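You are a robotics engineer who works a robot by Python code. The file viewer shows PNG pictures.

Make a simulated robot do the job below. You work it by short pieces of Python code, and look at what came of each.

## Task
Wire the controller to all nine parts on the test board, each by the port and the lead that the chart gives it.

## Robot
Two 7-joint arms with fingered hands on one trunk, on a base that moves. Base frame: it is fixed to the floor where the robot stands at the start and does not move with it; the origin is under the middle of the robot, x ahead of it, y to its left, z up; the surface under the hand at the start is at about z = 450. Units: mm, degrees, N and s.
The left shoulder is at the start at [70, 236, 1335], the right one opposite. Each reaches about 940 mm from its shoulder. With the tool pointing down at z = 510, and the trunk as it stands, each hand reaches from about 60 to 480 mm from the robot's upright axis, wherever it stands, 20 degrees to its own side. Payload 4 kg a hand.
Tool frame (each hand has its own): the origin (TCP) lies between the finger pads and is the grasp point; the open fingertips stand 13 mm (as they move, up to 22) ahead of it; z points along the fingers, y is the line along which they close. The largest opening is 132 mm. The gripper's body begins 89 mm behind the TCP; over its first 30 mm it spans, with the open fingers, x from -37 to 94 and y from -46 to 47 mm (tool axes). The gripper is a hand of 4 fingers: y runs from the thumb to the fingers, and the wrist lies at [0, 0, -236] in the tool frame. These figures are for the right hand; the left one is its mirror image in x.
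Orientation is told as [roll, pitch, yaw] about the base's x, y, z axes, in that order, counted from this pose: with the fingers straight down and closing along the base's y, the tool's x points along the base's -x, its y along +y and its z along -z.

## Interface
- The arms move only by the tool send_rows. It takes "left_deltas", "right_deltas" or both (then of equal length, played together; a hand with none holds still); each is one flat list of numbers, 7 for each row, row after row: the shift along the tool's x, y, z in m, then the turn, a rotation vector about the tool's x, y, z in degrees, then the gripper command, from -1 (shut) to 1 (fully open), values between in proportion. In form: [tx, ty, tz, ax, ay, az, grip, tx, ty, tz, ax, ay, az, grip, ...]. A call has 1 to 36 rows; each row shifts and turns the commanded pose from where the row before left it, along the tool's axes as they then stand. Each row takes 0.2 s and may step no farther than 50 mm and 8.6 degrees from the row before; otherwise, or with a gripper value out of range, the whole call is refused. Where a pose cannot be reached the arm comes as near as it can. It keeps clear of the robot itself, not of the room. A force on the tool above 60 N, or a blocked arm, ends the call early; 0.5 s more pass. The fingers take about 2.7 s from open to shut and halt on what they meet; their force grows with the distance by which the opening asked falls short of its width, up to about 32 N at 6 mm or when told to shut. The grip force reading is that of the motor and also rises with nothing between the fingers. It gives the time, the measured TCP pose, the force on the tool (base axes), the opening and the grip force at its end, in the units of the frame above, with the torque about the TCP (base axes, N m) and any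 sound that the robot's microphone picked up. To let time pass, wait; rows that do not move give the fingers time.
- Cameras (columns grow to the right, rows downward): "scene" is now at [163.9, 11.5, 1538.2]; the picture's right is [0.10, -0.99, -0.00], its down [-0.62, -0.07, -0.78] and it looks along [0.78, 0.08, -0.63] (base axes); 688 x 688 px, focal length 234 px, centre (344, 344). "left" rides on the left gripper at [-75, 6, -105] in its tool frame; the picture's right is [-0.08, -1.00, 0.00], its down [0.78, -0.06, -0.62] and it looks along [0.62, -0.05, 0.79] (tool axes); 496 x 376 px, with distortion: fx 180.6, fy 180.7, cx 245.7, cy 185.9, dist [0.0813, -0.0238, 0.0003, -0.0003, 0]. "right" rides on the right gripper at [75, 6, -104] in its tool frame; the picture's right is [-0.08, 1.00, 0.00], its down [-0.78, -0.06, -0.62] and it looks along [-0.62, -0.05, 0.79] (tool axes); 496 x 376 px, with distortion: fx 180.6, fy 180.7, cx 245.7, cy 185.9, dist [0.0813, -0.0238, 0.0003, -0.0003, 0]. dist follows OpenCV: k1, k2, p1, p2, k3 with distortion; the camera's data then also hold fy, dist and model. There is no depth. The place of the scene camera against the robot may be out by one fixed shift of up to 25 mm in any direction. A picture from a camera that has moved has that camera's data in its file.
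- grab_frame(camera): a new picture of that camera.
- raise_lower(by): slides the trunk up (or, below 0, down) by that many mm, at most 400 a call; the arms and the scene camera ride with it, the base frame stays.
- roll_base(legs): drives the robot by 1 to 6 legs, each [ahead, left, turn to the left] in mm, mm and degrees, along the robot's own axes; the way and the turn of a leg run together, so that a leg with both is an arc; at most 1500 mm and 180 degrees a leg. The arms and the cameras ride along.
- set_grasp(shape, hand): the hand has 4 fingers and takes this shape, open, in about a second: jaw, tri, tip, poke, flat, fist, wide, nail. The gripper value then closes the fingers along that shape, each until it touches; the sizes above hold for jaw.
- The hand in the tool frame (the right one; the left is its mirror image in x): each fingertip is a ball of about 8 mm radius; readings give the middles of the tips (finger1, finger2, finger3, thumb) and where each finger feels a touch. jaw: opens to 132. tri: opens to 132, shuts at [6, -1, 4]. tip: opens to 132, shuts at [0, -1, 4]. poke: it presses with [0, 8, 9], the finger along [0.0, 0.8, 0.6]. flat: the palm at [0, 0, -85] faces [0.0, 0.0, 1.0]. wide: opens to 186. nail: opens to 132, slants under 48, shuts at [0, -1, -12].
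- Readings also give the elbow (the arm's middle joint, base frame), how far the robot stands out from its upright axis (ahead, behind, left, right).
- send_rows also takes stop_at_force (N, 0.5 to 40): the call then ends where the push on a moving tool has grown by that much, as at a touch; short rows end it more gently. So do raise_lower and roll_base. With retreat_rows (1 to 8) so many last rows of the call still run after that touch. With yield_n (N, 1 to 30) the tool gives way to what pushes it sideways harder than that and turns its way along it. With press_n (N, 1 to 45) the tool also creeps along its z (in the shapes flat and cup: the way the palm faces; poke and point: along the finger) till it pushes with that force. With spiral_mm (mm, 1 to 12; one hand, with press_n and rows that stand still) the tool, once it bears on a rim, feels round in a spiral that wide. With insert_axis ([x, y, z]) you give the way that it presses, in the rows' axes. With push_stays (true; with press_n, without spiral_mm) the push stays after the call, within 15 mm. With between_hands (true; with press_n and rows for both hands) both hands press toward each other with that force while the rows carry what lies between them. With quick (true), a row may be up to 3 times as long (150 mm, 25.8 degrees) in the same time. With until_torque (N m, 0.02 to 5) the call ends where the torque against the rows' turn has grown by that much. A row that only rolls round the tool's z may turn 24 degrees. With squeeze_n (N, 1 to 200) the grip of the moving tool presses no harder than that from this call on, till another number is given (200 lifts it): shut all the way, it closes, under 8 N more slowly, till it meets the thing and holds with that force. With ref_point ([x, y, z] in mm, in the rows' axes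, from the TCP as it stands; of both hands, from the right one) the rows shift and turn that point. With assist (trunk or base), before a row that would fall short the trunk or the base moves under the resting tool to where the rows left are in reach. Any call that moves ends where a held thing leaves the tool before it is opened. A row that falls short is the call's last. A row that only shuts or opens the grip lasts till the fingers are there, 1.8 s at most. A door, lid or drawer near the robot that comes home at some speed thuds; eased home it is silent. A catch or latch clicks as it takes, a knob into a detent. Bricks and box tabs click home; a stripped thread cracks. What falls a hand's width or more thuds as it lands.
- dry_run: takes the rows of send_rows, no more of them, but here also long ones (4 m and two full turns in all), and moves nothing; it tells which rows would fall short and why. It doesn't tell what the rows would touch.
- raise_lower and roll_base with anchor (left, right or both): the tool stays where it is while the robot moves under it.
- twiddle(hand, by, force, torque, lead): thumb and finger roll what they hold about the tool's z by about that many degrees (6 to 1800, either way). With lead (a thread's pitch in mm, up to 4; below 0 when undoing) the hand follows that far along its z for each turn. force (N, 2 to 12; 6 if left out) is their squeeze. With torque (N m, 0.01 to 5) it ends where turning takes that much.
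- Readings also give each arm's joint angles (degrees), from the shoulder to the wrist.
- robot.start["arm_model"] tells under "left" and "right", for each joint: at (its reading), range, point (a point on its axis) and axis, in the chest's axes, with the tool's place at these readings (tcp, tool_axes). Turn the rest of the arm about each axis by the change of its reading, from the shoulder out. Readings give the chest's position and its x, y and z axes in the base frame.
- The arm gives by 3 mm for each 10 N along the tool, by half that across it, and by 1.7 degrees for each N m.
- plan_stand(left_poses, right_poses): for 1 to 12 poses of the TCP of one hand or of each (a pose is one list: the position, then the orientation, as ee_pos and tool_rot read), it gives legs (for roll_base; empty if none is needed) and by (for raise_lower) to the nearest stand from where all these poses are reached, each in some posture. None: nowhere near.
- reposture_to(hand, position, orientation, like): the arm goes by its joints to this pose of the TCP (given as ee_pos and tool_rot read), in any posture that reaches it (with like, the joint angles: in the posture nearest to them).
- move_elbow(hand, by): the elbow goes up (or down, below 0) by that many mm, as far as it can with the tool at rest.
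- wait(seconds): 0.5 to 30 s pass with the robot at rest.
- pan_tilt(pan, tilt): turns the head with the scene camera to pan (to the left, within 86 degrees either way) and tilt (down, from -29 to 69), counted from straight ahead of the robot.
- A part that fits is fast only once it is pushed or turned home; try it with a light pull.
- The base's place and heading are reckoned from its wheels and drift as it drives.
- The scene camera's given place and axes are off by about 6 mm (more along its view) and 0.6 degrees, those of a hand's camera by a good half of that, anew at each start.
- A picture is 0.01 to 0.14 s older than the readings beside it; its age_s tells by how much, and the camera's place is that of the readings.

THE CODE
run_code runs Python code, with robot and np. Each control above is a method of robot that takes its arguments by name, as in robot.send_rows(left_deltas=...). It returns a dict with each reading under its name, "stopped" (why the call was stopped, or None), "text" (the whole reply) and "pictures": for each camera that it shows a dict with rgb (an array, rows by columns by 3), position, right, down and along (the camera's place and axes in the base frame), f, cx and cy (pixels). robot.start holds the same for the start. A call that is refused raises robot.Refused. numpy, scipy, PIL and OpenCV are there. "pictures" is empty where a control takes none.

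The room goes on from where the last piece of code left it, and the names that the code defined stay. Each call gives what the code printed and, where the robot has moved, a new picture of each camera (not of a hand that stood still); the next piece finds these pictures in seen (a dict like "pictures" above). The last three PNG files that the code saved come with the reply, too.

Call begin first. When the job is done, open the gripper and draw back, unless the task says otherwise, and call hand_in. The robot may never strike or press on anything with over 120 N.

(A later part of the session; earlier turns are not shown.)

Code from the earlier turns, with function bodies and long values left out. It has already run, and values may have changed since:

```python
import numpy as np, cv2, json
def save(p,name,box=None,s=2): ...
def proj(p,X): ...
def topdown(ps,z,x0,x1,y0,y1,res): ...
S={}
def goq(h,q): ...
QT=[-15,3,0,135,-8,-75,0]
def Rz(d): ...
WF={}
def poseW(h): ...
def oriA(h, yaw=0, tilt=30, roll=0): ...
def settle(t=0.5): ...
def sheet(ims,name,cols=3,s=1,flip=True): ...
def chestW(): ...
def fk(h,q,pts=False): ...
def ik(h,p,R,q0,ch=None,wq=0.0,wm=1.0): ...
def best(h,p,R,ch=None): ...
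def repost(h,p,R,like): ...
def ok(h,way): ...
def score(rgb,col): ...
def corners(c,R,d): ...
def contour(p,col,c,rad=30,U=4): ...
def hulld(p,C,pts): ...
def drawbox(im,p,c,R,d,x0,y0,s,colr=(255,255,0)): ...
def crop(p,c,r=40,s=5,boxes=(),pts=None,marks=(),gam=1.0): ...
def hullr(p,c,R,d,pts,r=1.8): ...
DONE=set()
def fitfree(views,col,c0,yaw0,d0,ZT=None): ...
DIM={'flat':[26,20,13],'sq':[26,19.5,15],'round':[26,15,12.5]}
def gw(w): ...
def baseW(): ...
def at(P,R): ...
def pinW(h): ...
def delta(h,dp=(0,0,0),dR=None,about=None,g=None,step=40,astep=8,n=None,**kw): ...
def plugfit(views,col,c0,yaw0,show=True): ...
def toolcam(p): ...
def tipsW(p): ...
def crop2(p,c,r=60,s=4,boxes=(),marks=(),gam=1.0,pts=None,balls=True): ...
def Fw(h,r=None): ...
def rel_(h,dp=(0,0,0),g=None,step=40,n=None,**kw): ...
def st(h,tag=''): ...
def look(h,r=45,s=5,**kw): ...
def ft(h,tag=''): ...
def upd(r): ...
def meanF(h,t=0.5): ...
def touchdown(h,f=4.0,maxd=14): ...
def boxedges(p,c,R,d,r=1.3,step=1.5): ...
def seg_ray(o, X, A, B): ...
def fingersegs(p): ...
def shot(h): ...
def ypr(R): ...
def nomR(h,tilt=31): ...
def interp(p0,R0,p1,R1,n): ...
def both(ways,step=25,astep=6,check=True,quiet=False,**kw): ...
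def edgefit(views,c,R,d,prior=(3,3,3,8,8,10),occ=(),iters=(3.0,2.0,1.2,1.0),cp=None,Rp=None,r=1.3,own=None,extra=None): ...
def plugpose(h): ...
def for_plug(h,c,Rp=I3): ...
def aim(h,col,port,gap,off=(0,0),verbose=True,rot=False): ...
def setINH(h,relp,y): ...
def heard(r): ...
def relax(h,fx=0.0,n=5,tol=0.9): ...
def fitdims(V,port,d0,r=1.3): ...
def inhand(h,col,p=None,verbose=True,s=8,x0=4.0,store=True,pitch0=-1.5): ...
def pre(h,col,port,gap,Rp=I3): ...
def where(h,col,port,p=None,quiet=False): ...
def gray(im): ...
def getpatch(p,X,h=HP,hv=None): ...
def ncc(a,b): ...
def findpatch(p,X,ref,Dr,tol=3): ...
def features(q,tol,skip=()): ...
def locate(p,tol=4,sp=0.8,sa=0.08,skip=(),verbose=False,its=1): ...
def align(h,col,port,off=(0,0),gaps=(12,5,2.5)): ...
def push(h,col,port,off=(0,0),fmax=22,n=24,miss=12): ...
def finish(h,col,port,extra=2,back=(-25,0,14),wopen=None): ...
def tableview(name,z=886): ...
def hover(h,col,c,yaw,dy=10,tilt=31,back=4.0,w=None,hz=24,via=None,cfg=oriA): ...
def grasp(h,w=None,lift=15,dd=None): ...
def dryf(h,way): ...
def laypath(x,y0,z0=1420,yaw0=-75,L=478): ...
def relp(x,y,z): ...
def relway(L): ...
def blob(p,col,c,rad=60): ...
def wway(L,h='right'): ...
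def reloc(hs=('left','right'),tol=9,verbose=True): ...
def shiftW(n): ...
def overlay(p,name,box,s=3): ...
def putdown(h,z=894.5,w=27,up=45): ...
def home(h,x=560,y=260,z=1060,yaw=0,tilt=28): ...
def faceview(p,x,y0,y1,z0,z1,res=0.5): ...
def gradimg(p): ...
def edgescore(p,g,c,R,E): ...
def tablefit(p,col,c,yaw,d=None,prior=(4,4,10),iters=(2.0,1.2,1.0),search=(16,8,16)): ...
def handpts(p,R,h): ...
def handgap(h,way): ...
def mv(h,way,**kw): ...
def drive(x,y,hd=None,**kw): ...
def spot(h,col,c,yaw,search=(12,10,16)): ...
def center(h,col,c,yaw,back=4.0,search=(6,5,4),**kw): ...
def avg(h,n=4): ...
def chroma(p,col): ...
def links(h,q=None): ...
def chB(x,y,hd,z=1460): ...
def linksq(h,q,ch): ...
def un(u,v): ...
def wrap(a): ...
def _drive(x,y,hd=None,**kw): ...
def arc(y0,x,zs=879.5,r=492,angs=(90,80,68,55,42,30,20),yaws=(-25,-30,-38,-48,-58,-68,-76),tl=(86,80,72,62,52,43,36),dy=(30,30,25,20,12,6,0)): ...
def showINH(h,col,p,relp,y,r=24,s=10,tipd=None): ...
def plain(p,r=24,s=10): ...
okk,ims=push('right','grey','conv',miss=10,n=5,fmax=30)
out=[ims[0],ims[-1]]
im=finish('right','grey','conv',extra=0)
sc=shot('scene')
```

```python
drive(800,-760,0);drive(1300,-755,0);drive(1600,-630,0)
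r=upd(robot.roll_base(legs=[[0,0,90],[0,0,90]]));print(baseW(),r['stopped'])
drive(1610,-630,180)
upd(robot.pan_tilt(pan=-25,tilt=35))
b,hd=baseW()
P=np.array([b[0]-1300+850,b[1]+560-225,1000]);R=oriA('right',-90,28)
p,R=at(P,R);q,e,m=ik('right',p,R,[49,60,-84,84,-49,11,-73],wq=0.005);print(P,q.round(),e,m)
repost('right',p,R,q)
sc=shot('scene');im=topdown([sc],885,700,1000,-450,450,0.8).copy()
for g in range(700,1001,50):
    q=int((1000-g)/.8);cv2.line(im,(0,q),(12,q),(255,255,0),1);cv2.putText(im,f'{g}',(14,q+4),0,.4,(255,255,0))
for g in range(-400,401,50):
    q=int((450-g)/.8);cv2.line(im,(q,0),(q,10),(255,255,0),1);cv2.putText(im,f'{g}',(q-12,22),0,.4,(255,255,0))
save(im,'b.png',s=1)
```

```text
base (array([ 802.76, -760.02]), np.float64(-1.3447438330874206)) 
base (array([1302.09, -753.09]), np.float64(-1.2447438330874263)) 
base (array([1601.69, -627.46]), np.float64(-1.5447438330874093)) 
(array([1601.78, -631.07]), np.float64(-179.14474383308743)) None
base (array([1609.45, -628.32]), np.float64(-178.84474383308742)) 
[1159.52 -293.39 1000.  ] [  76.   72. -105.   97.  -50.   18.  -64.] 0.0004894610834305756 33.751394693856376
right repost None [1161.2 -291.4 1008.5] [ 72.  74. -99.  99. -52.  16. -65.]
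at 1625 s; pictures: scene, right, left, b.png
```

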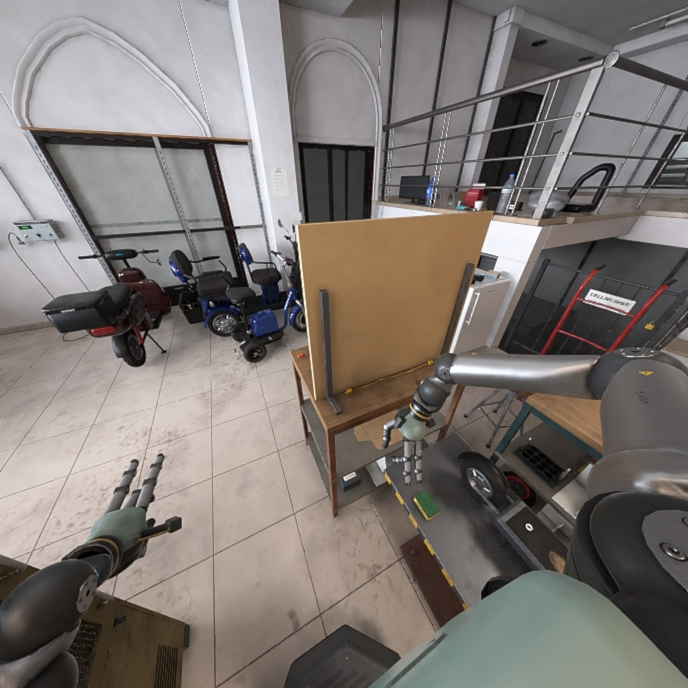

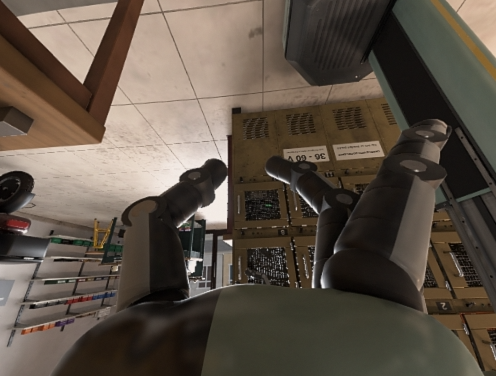

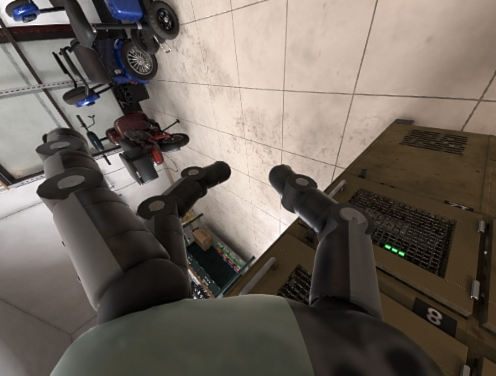

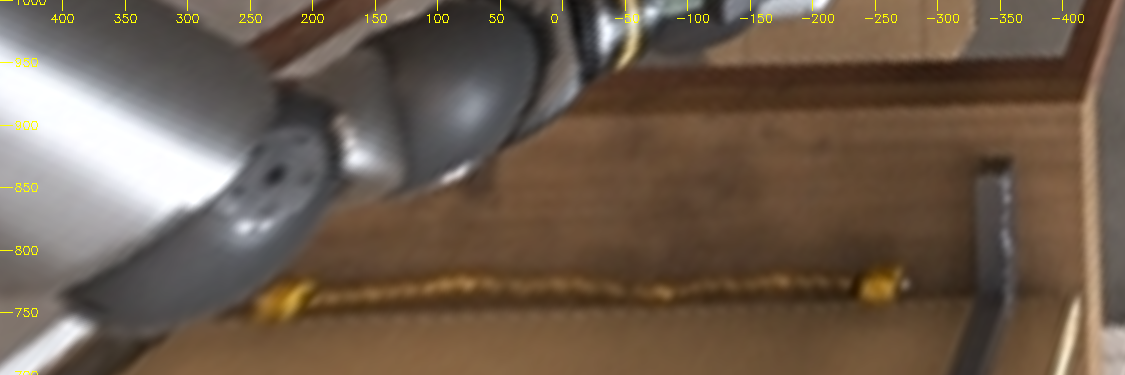

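```python
drive(1420,-575,180);drive(1355,-575,180,stop_at_force=10);settle()
rp=shot('right');print(pinW('right'))
cy,yy,pts=tablefit(rp,'yellow',[793,-250],-88,search=(15,15,10));print(cy,yy)
i0=crop(rp,cy,r=33,s=6,boxes=[(cy,Rz(yy),DIM['round'])],gam=.7)
RD=oriA('right',-142,42,4)
q=np.array(S['right_joint angles'])
for P in ([900,-240,980],[800,-238,905],[870,-238,905]):
    p,R=at(P,RD);q,e,m=ik('right',p,R,q,wq=0.005);print(q.round(),round(e,1),round(m),links('right',q)[[3,4,5]].round().tolist())
mv('right',at([900,-240,970],RD),g=-1,step=15,astep=4);settle(2)
print(np.round(S['right_joint angles']),np.round(S['right_fingertips']))
rp=shot('right');cy,yy,pts=tablefit(rp,'yellow',cy[:2],yy,search=(8,8,8));print(cy,yy)
sheet([i0,crop(rp,cy,r=33,s=6,boxes=[(cy,Rz(yy),DIM['round'])],gam=.7)],'a.png');print(tipsW(rp).round())
```

```text
base (array([1418.45, -575.34]), np.float64(-179.2447438330874)) 
base (array([1357.8 , -570.82]), np.float64(-179.0447438330874)) 
[ 911.15 -237.55 1004.21]
[ 791.64 -246.11  886.01] -86.56849010654598
[  56.   84. -105.  111.   -6.   -0.  -23.] 0.0 33 [[1229.0, 5.0, 1417.0], [1059.0, -96.0, 1217.0], [1020.0, -132.0, 1158.0]]
[  54.   64. -103.   84.   -5.    8.  -19.] 0.0 44 [[1141.0, -39.0, 1352.0], [962.0, -104.0, 1144.0], [920.0, -130.0, 1083.0]]
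[  50.   72. -106.   95.    1.    4.  -22.] 0.0 41 [[1181.0, -18.0, 1367.0], [1030.0, -99.0, 1143.0], [990.0, -130.0, 1083.0]]
[  50.   83. -100.  109.   -4.    0.  -24.] [[ 23.  78.   3.]
 [  0.   5.   4.]
 [-23.  78.   4.]
 [ -0.  -6.   3.]]
[ 790.28 -247.3   886.  ] -85.61740706326123
[[ 964. -290.  960.]
 [ 905. -242.  970.]
 [ 936. -309.  991.]
 [ 898. -233.  971.]]
at 1635 s; pictures: scene, right, left, a.png
```

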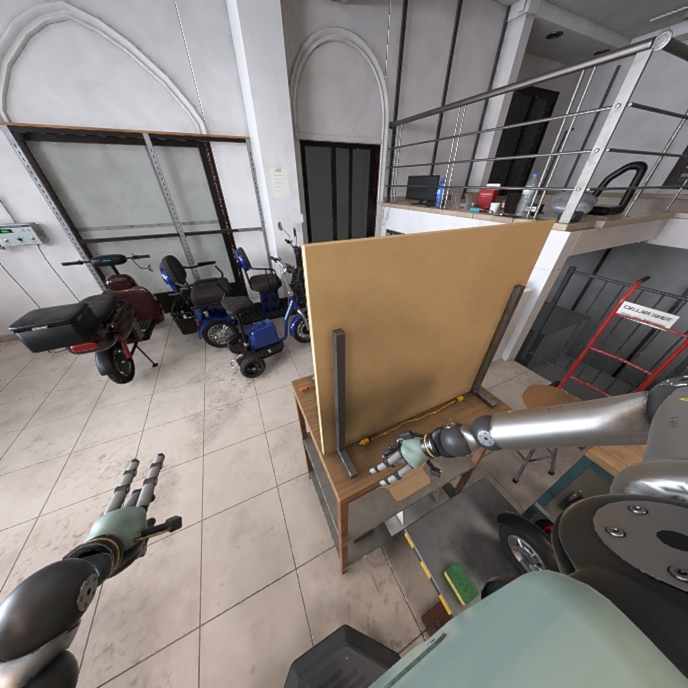

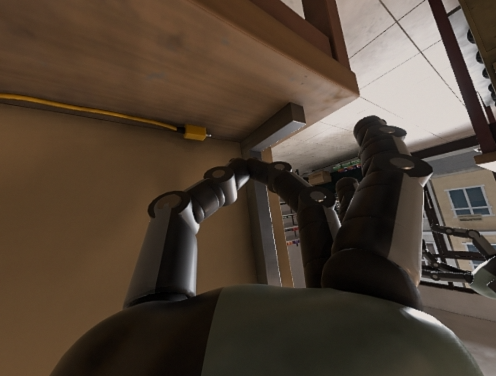

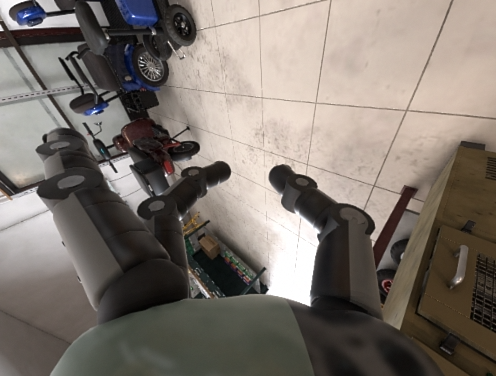

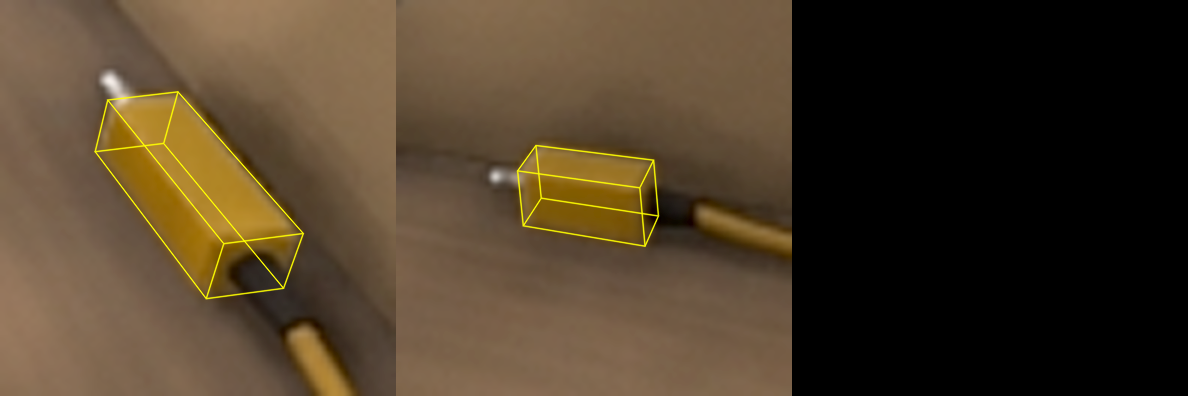

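```python
def thumbW(h='right'): return tipsW(shot(h))[3]
rel_('right',np.array([830,-243,930])-thumbW(),step=10);settle()
rp=shot('right');cy,yy,pts=tablefit(rp,'yellow',cy[:2],yy,search=(6,6,6));print(cy,yy,thumbW())
r=rel_('right',np.array([cy[0]-1.5,cy[1]+2,916])-thumbW(),step=4,stop_at_force=3);settle();print(r['stopped'],thumbW(),Fw('right').round(1),S.get('right_touch'))
rp=shot('right');i1=crop(rp,cy,r=45,s=5,boxes=[(cy,Rz(yy),DIM['round'])],gam=.6)
r=rel_('right',[0,0,-16],step=1.5,stop_at_force=2);settle();print(r['stopped'],thumbW(),meanF('right').round(1),S.get('right_touch'))
rp=shot('right');i2=crop(rp,cy,r=45,s=5,gam=.6);sheet([i1,i2],'a.png')
```

```text
[ 787.67 -249.5   886.01] -88.20351934743383 [ 830.14 -244.42  931.42]
None [ 786.81 -248.43  915.5 ] [-0.   0.6  0.1] None
stopped in row 8 (right hand): the force on the tool changed by as much as was asked; the commanded pose now lies on the row's line, as far along as the tool got [ 786.42 -248.84  908.56] [ 0.1 -0.2 -0.4] None
at 1644 s; pictures: scene, right, a.png
```

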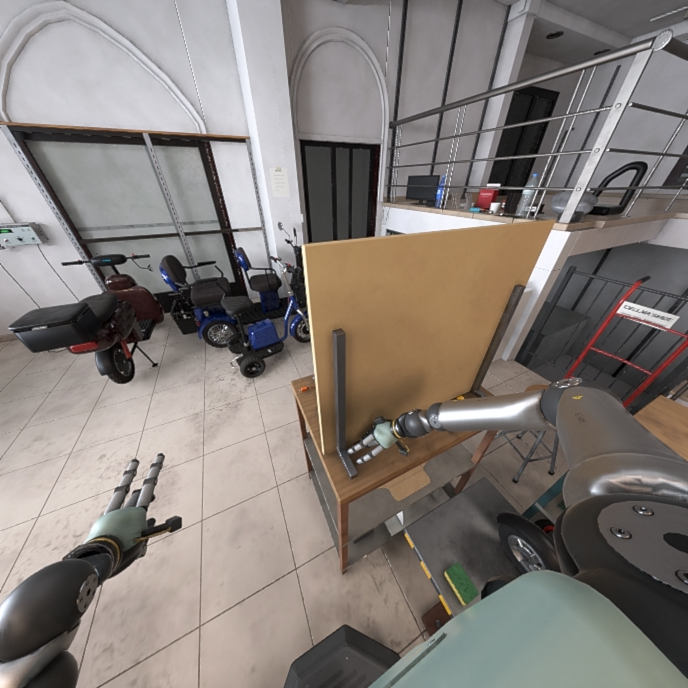

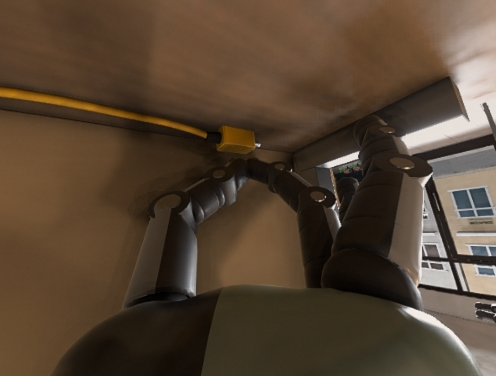

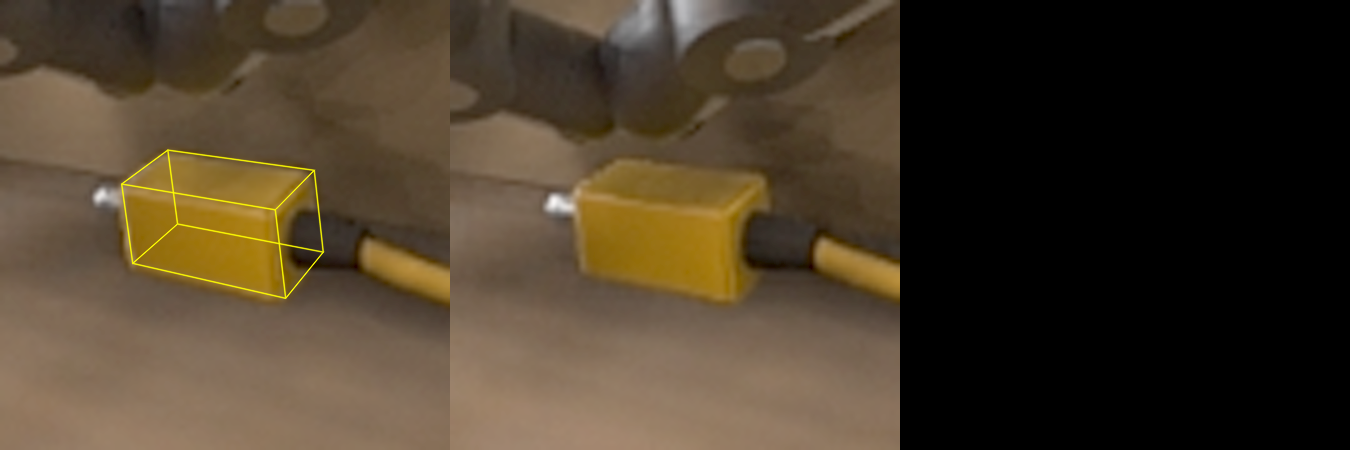

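```python
for i in range(10):
    rel_('right',[0,0,-1.5]);F=meanF('right');print(thumbW().round(1),F.round(1),S.get('right_touch'))
    if np.linalg.norm(F)>2.0: break
rp=shot('right');sheet([crop(rp,cy,r=45,s=5,gam=.6)],'a.png')
```

```text
[ 788.3 -249.6  908. ] [ 0.3  0.2 -0. ] None
[ 787.2 -250.2  906.5] [ 0.1 -0.1 -0.2] None
[ 788.2 -249.   906.2] [-0.3 -0.   4.6] None
at 1648 s; pictures: scene, right, a.png
```

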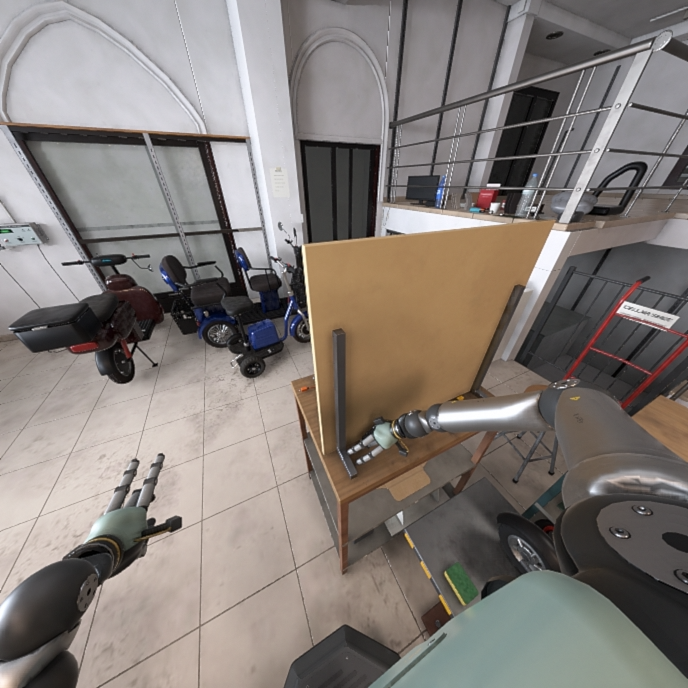

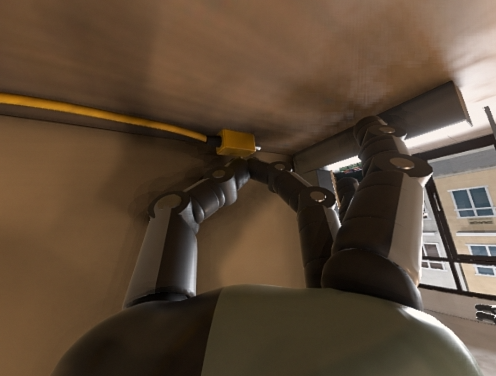

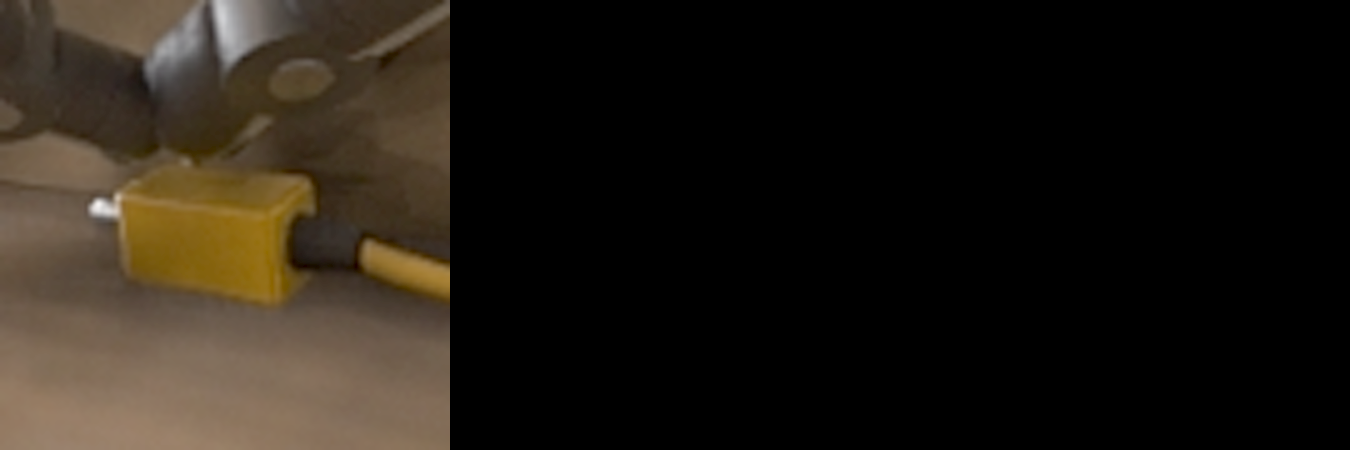

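```python
r=settle(1.0);F=Fw('right');T=WF['R'].T@np.array(S['right_ft_torque']);print(F,T,'r from TCP (mm):',-T[1]/F[2]*1000,T[0]/F[2]*1000)
print(poseW('right')[0],tipsW(shot('right')).round(),shot('right')['position'].round(),S.get('right_touch'))
sc=shot('scene');save(crop(sc,np.array([830,-260,920.]),r=50,s=8,gam=0.7),'a.png',s=1)
```

```text
[-0.39 -0.87  4.7 ] [0.03 0.04 0.  ] r from TCP (mm): -7.850303557728529 7.179562359375238
[ 790.  -252.1  907.9] [[ 853. -305.  895.]
 [ 794. -257.  906.]
 [ 825. -324.  926.]
 [ 788. -249.  906.]] [ 895. -177.  940.] None
at 1649 s; pictures: scene, a.png
```

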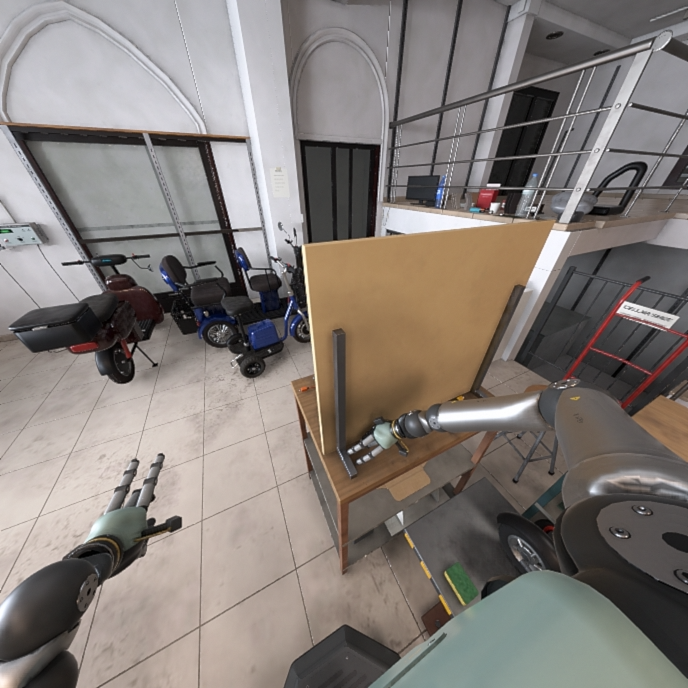

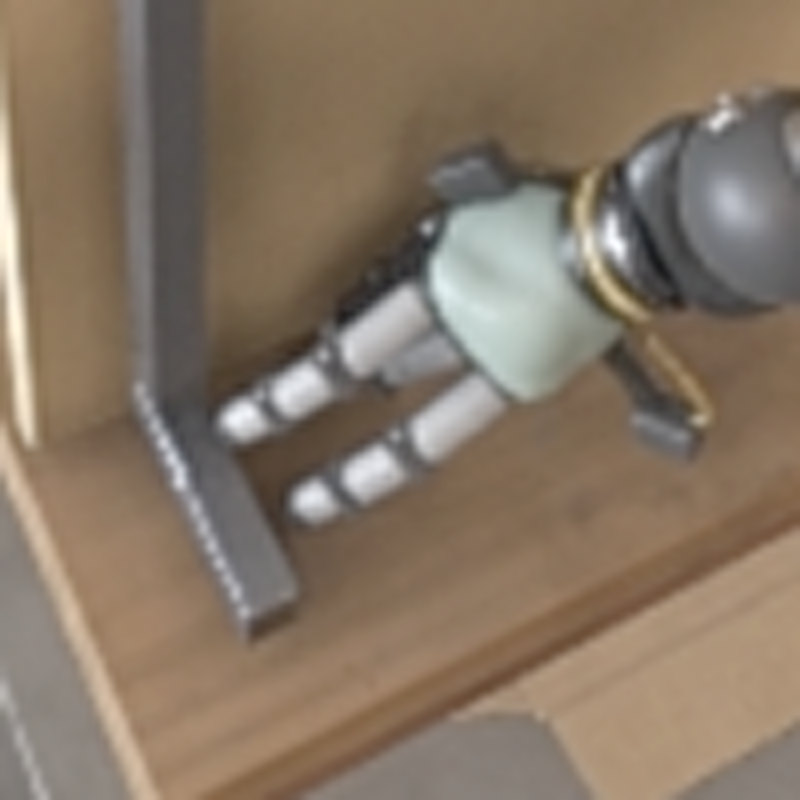

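```python
ims=[]
for i in range(2):
    rel_('right',[8,0,0.2 if i==0 else 0],step=2);F=meanF('right');print(thumbW().round(1),F.round(1),S.get('right_touch'))
    rp=shot('right');ims.append(crop(rp,cy+[8*(i+1),0,0],r=45,s=5,gam=.6))
sheet(ims,'a.png')
```

```text
[ 793.4 -247.5  905.4] [-1.5  0.6  4.9] None
[ 803.7 -248.2  905.5] [ 1.  -0.1  4.7] None
at 1652 s; pictures: scene, right, a.png
```

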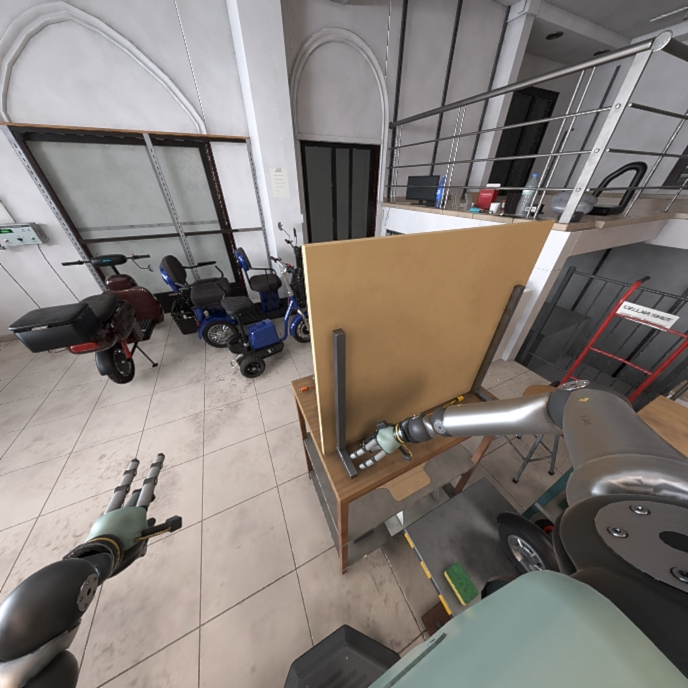

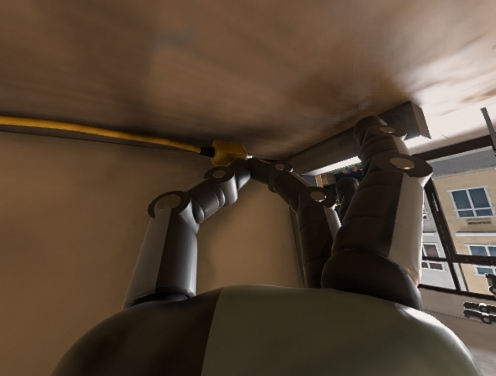

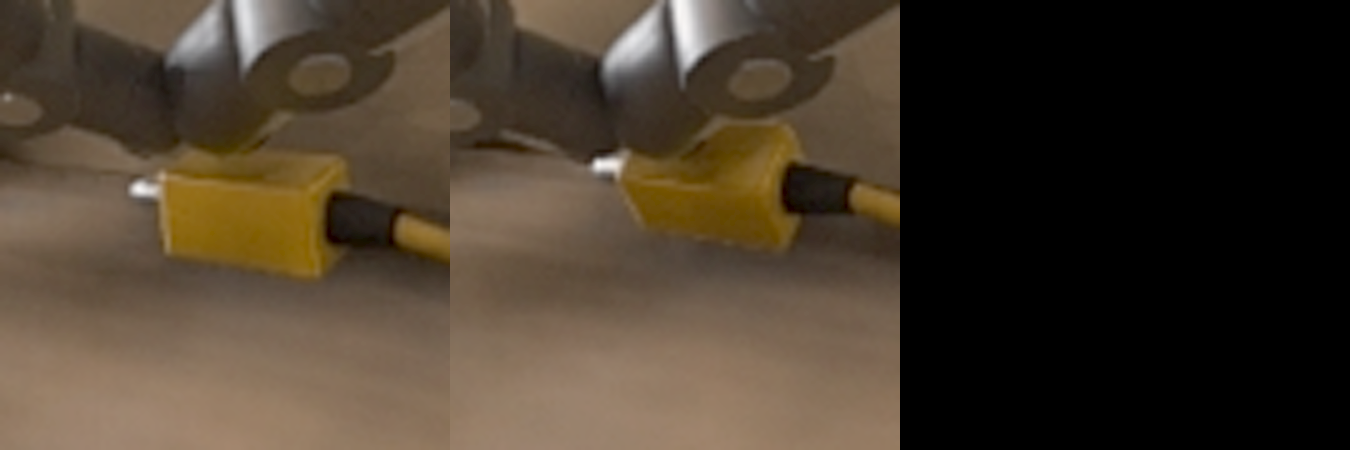

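```python
ims=[]
for i in range(2):
    rel_('right',[5,0,0.3],step=2);F=meanF('right');print(thumbW().round(1),F.round(1),S.get('right_touch'))
    rp=shot('right');ims.append(crop(rp,cy+[16,0,0],r=45,s=5,gam=.6))
rel_('right',[0,0,20],step=4);settle()
rp=shot('right');cy2,yy2,pts=tablefit(rp,'yellow',cy[:2]+[12,0],yy,search=(14,10,12));print(cy2,yy2)
ims.append(crop(rp,cy2,r=45,s=5,gam=.6,boxes=[(cy2,Rz(yy2),DIM['round'])]))
sheet(ims,'a.png');print(np.round(S['right_joint angles']))
```

```text
[ 808.4 -249.   904.8] [-0.2  0.3 -0.6] None
[ 812.5 -248.7  904.3] [-0.   0.2  0.2] None
[ 791.69 -248.29  886.02] -83.74815459698075
[ 52.  68. -99.  92.  -7.   4. -20.]
at 1657 s; pictures: scene, right, a.png
```

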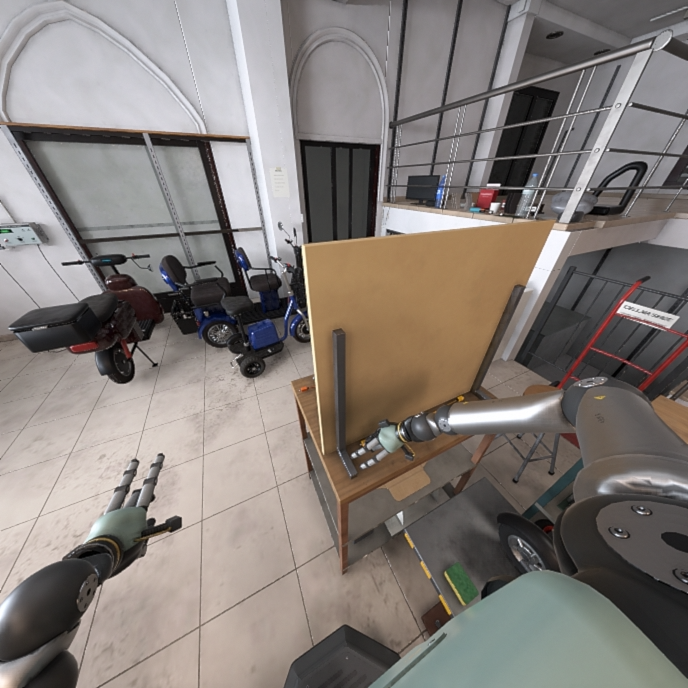

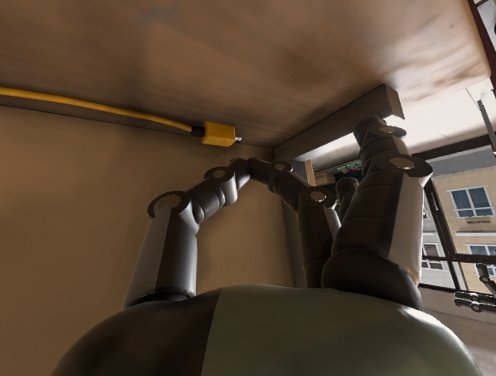

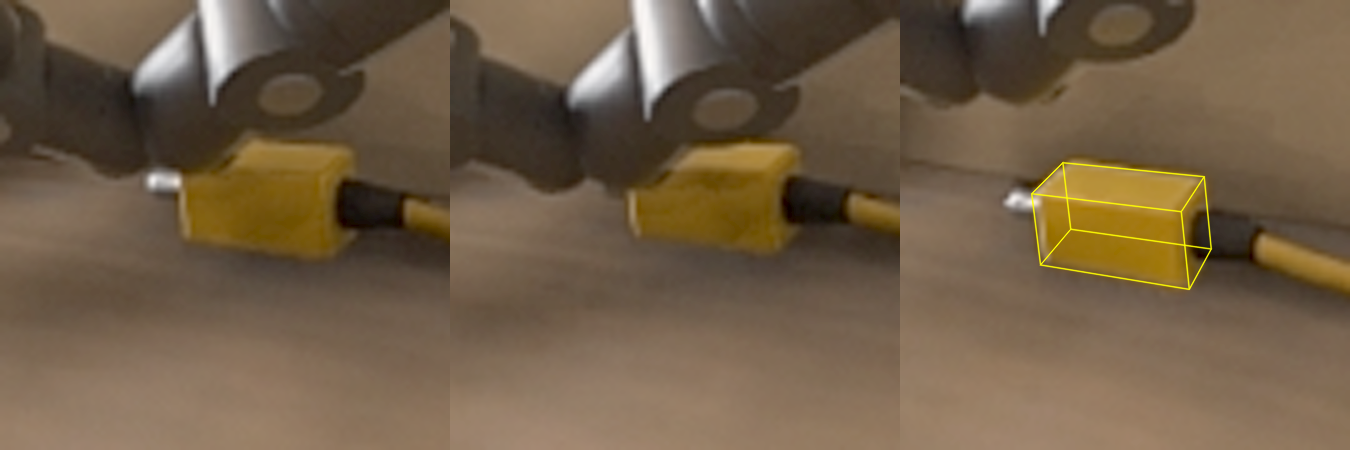

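```python
RD=oriA('right',-145,40,10)
mv('right',at([815,-215,935],RD),g=gw(14),step=8,astep=3);settle(1.5)
rp=avg('right');T=tipsW(rp);print(T.round(),(T-T[3]).round())
cy2,yy2,pts=tablefit(rp,'yellow',cy2[:2],yy2,search=(5,5,6));print(cy2,yy2)
im=topdown([rp],882,750,850,-290,-140,0.2).copy()
for g in range(750,851,10):
    q=int((850-g)/.2);cv2.line(im,(0,q),(12,q),(255,255,0),1);cv2.putText(im,f'{g}',(14,q+4),0,.4,(255,255,0))
for g in range(-290,-139,10):
    q=int((-140-g)/.2);cv2.line(im,(q,0),(q,10),(255,255,0),1);cv2.putText(im,f'{g}',(q-12,22),0,.4,(255,255,0))
save((255*(im/255.)**0.6).astype(np.uint8),'b.png',s=1)
```

```text
[[ 899. -281.  950.]
 [ 826. -229.  938.]
 [ 868. -299.  980.]
 [ 807. -201.  933.]] [[ 92. -81.  17.]
 [ 19. -28.   5.]
 [ 61. -98.  47.]
 [  0.   0.   0.]]
[ 793.59 -247.08  886.01] -85.86618432418122
at 1660 s; pictures: scene, right, b.png
```

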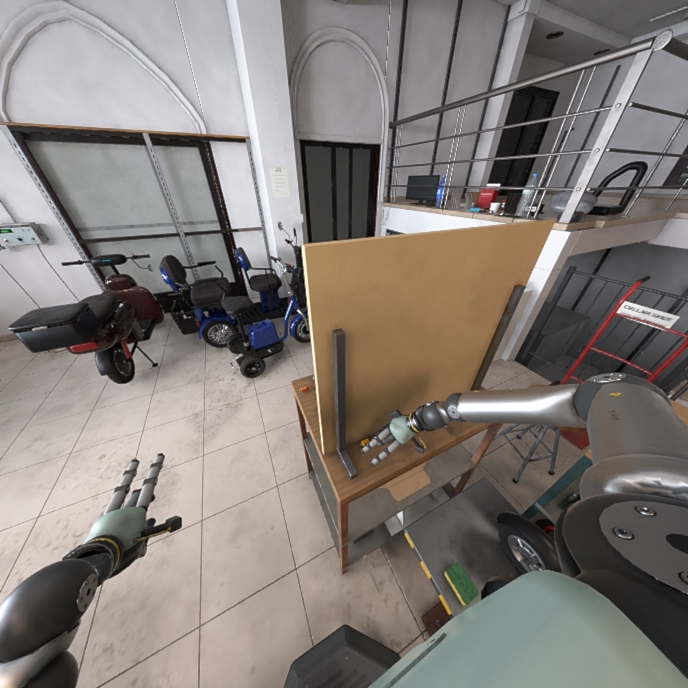

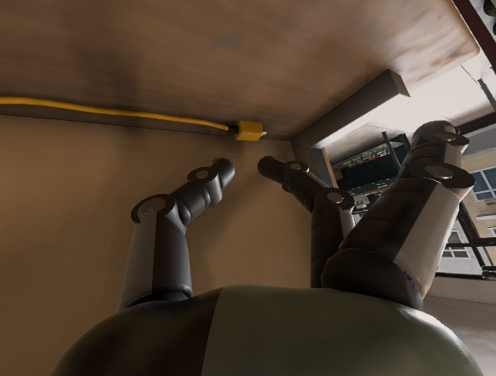

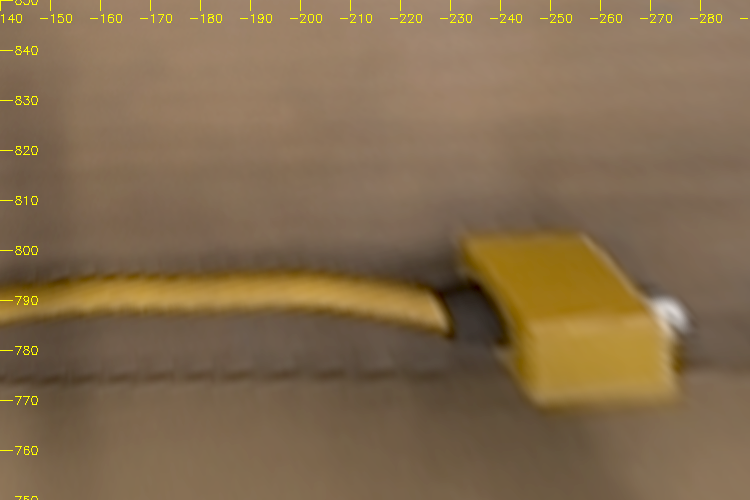

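```python
RD=oriA('right',-145,38,8)
mv('right',at([840,-265,940],RD),g=gw(60),step=8,astep=3);settle(2)
rp=avg('right');T=tipsW(rp);print(T.round(),(T-T[3]).round())
cy2,yy2,pts=tablefit(rp,'yellow',cy2[:2],yy2,search=(5,5,6));print(cy2,yy2)
tg=np.array([cy2[0]-2.5,cy2[1]+2,913])
r=rel_('right',tg-thumbW(),step=3,stop_at_force=4);settle();print(r['stopped'],thumbW().round(1),meanF('right').round(1),S.get('right_touch'))
for i in range(12):
    rel_('right',[0,0,-1.2]);F=meanF('right');print(thumbW().round(1),F.round(1),S.get('right_touch'))
    if np.linalg.norm(F)>2.0: break
rp=shot('right');sheet([crop(rp,cy2,r=45,s=5,gam=.6)],'a.png')
```

```text
[[ 923. -332.  954.]
 [ 862. -296.  946.]
 [ 892. -351.  983.]
 [ 820. -234.  936.]] [[ 103.  -98.   18.]
 [  42.  -62.   10.]
 [  72. -117.   47.]
 [   0.    0.    0.]]
[ 792.27 -248.85  886.01] -87.22216681139777
None [ 788.6 -247.9  913.7] [-0.3  0.3 -0.1] None
[ 788.6 -247.8  913.7] [ 0.3 -0.1 -0.2] None
[ 791.1 -247.1  909.5] [-0.1 -0.4  0.1] None
[ 791.1 -248.4  910.2] [-0.2  0.1  0.3] None
[ 790.5 -247.7  909. ] [-0.4 -0.1  0. ] None
[ 790.1 -246.6  908.2] [-0.1  0.1  0.2] None
[ 788.9 -247.5  905.9] [0.2 0.1 0.2] None
[ 788.8 -247.3  906. ] [-0.1  0.1 -0.2] None
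[ 789.8 -247.7  905.6] [-0.3  0.3  2.1] [None, None, None, [6.3, -42.9, 12.8]]
at 1676 s; pictures: scene, right, a.png
```

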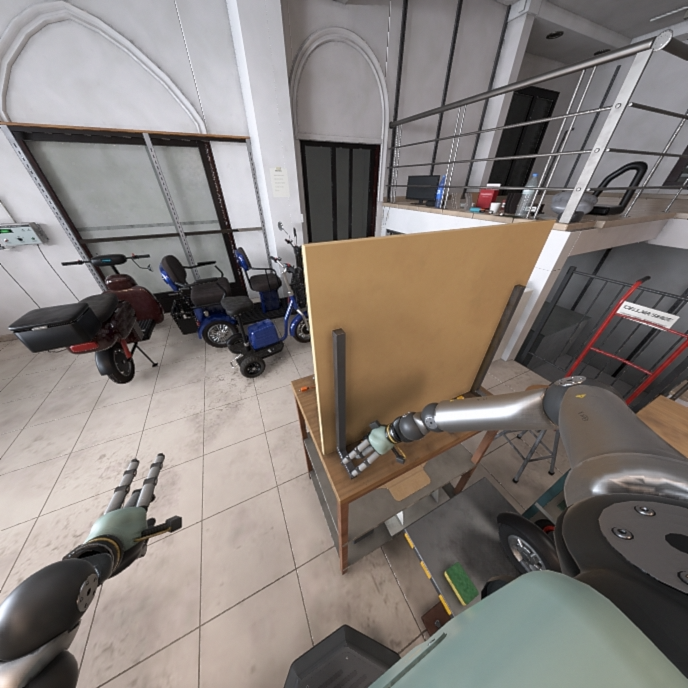

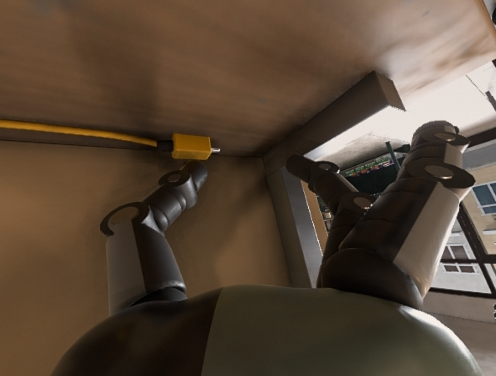

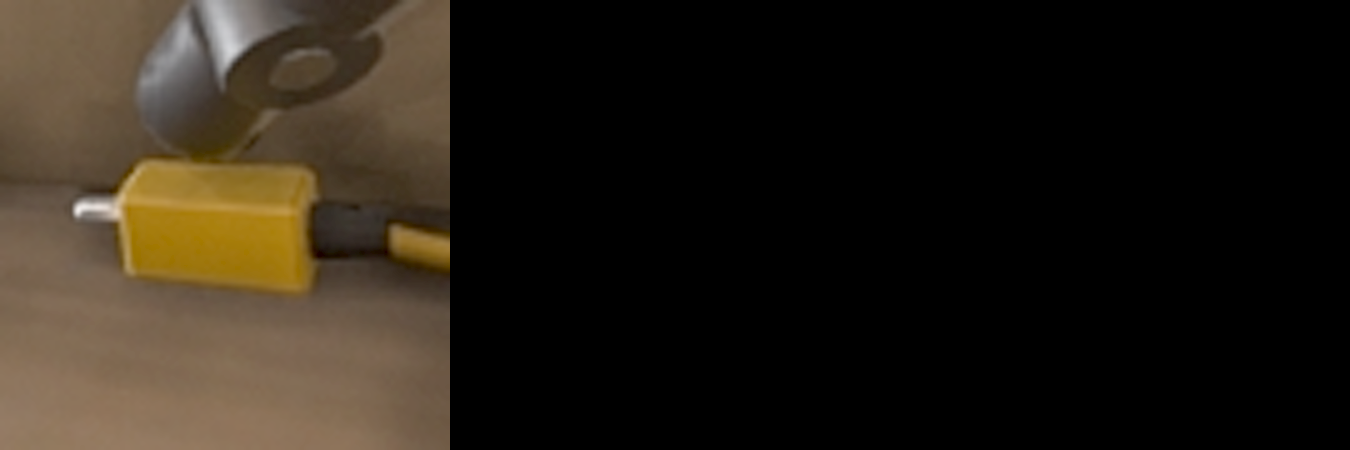

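```python
ims=[];o0=None
for i in range(3):
    rel_('right',[4,0,-0.5 if i==0 else 0],step=1.5);F=meanF('right');Tb=thumbW();print(Tb.round(1),F.round(1),S.get('right_touch'))
    rp=shot('right');ims.append(crop(rp,Tb-[0,0,18],r=45,s=5,gam=.6))
sheet(ims,'a.png')
```

```text
[ 791.5 -249.9  906.4] [-1.3  1.   4.5] [None, None, None, [6.0, -43.8, 13.6]]
[ 797.2 -247.3  906.5] [-0.3 -0.2  2.9] [None, None, None, [6.7, -41.8, 13.9]]
[ 799.8 -247.7  906.1] [0.  0.1 1.6] [None, None, None, [6.8, -42.4, 14.0]]
at 1680 s; pictures: scene, right, a.png
```

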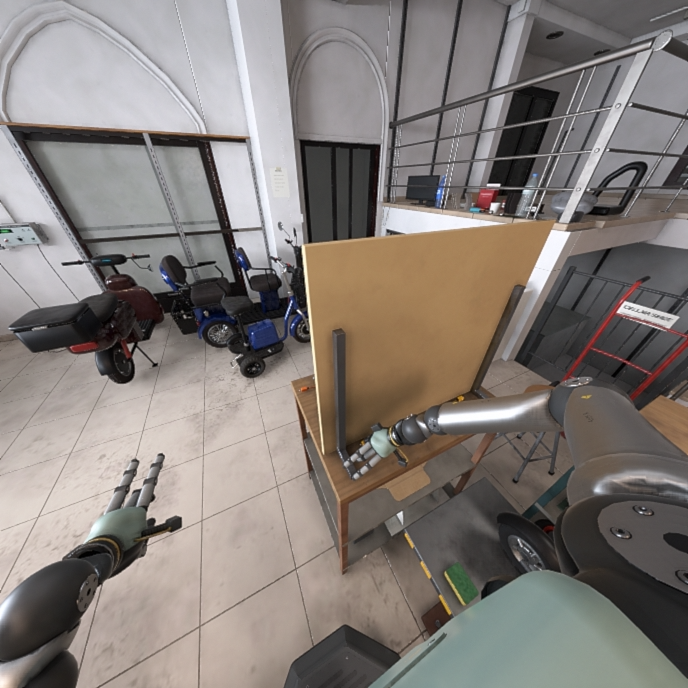

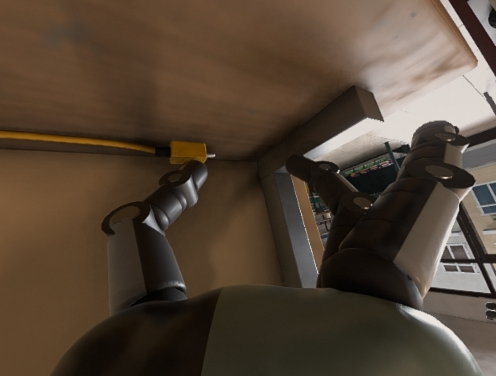

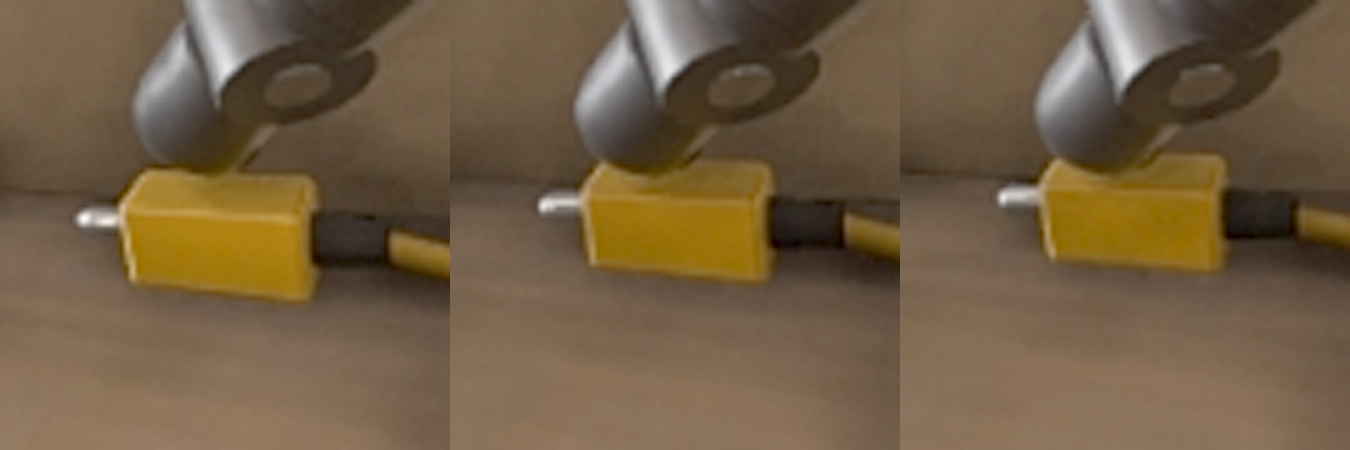

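```python
rel_('right',[15,0,45],step=6)
RD=oriA('right',-100,25,-8)
mv('right',[at([880,-262,965],oriA('right',-125,32,2)),at([905,-250,945],RD)],g=1,step=8,astep=3);settle(2)
rp=avg('right');T=tipsW(rp);print(T.round(),(T-T[3]).round(),np.round(S['right_fingertips']),np.round(S['right_joint angles']))
cy2,yy2,pts=tablefit(rp,'yellow',cy2[:2],yy2,search=(5,5,6));print(cy2,yy2)
save(cv2.resize(rp['rgb'][::-1,::-1],None,fx=2.5,fy=2.5,interpolation=cv2.INTER_CUBIC),'a.png',s=1)
```

```text
[[1014. -241.  934.]
 [ 980. -263.  932.]
 [1011. -283.  953.]
 [ 835. -237.  955.]] [[179.  -3. -20.]
 [145. -26. -22.]
 [176. -46.  -1.]
 [  0.   0.   0.]] [[ 23. 102. -12.]
 [  0.  74.   5.]
 [-23. 104. -12.]
 [  0. -76.   4.]] [  65.   74. -105.  104.  -33.    1.  -58.]
[ 792.81 -247.92  886.01] -82.21128495467254
at 1688 s; pictures: scene, right, a.png
```

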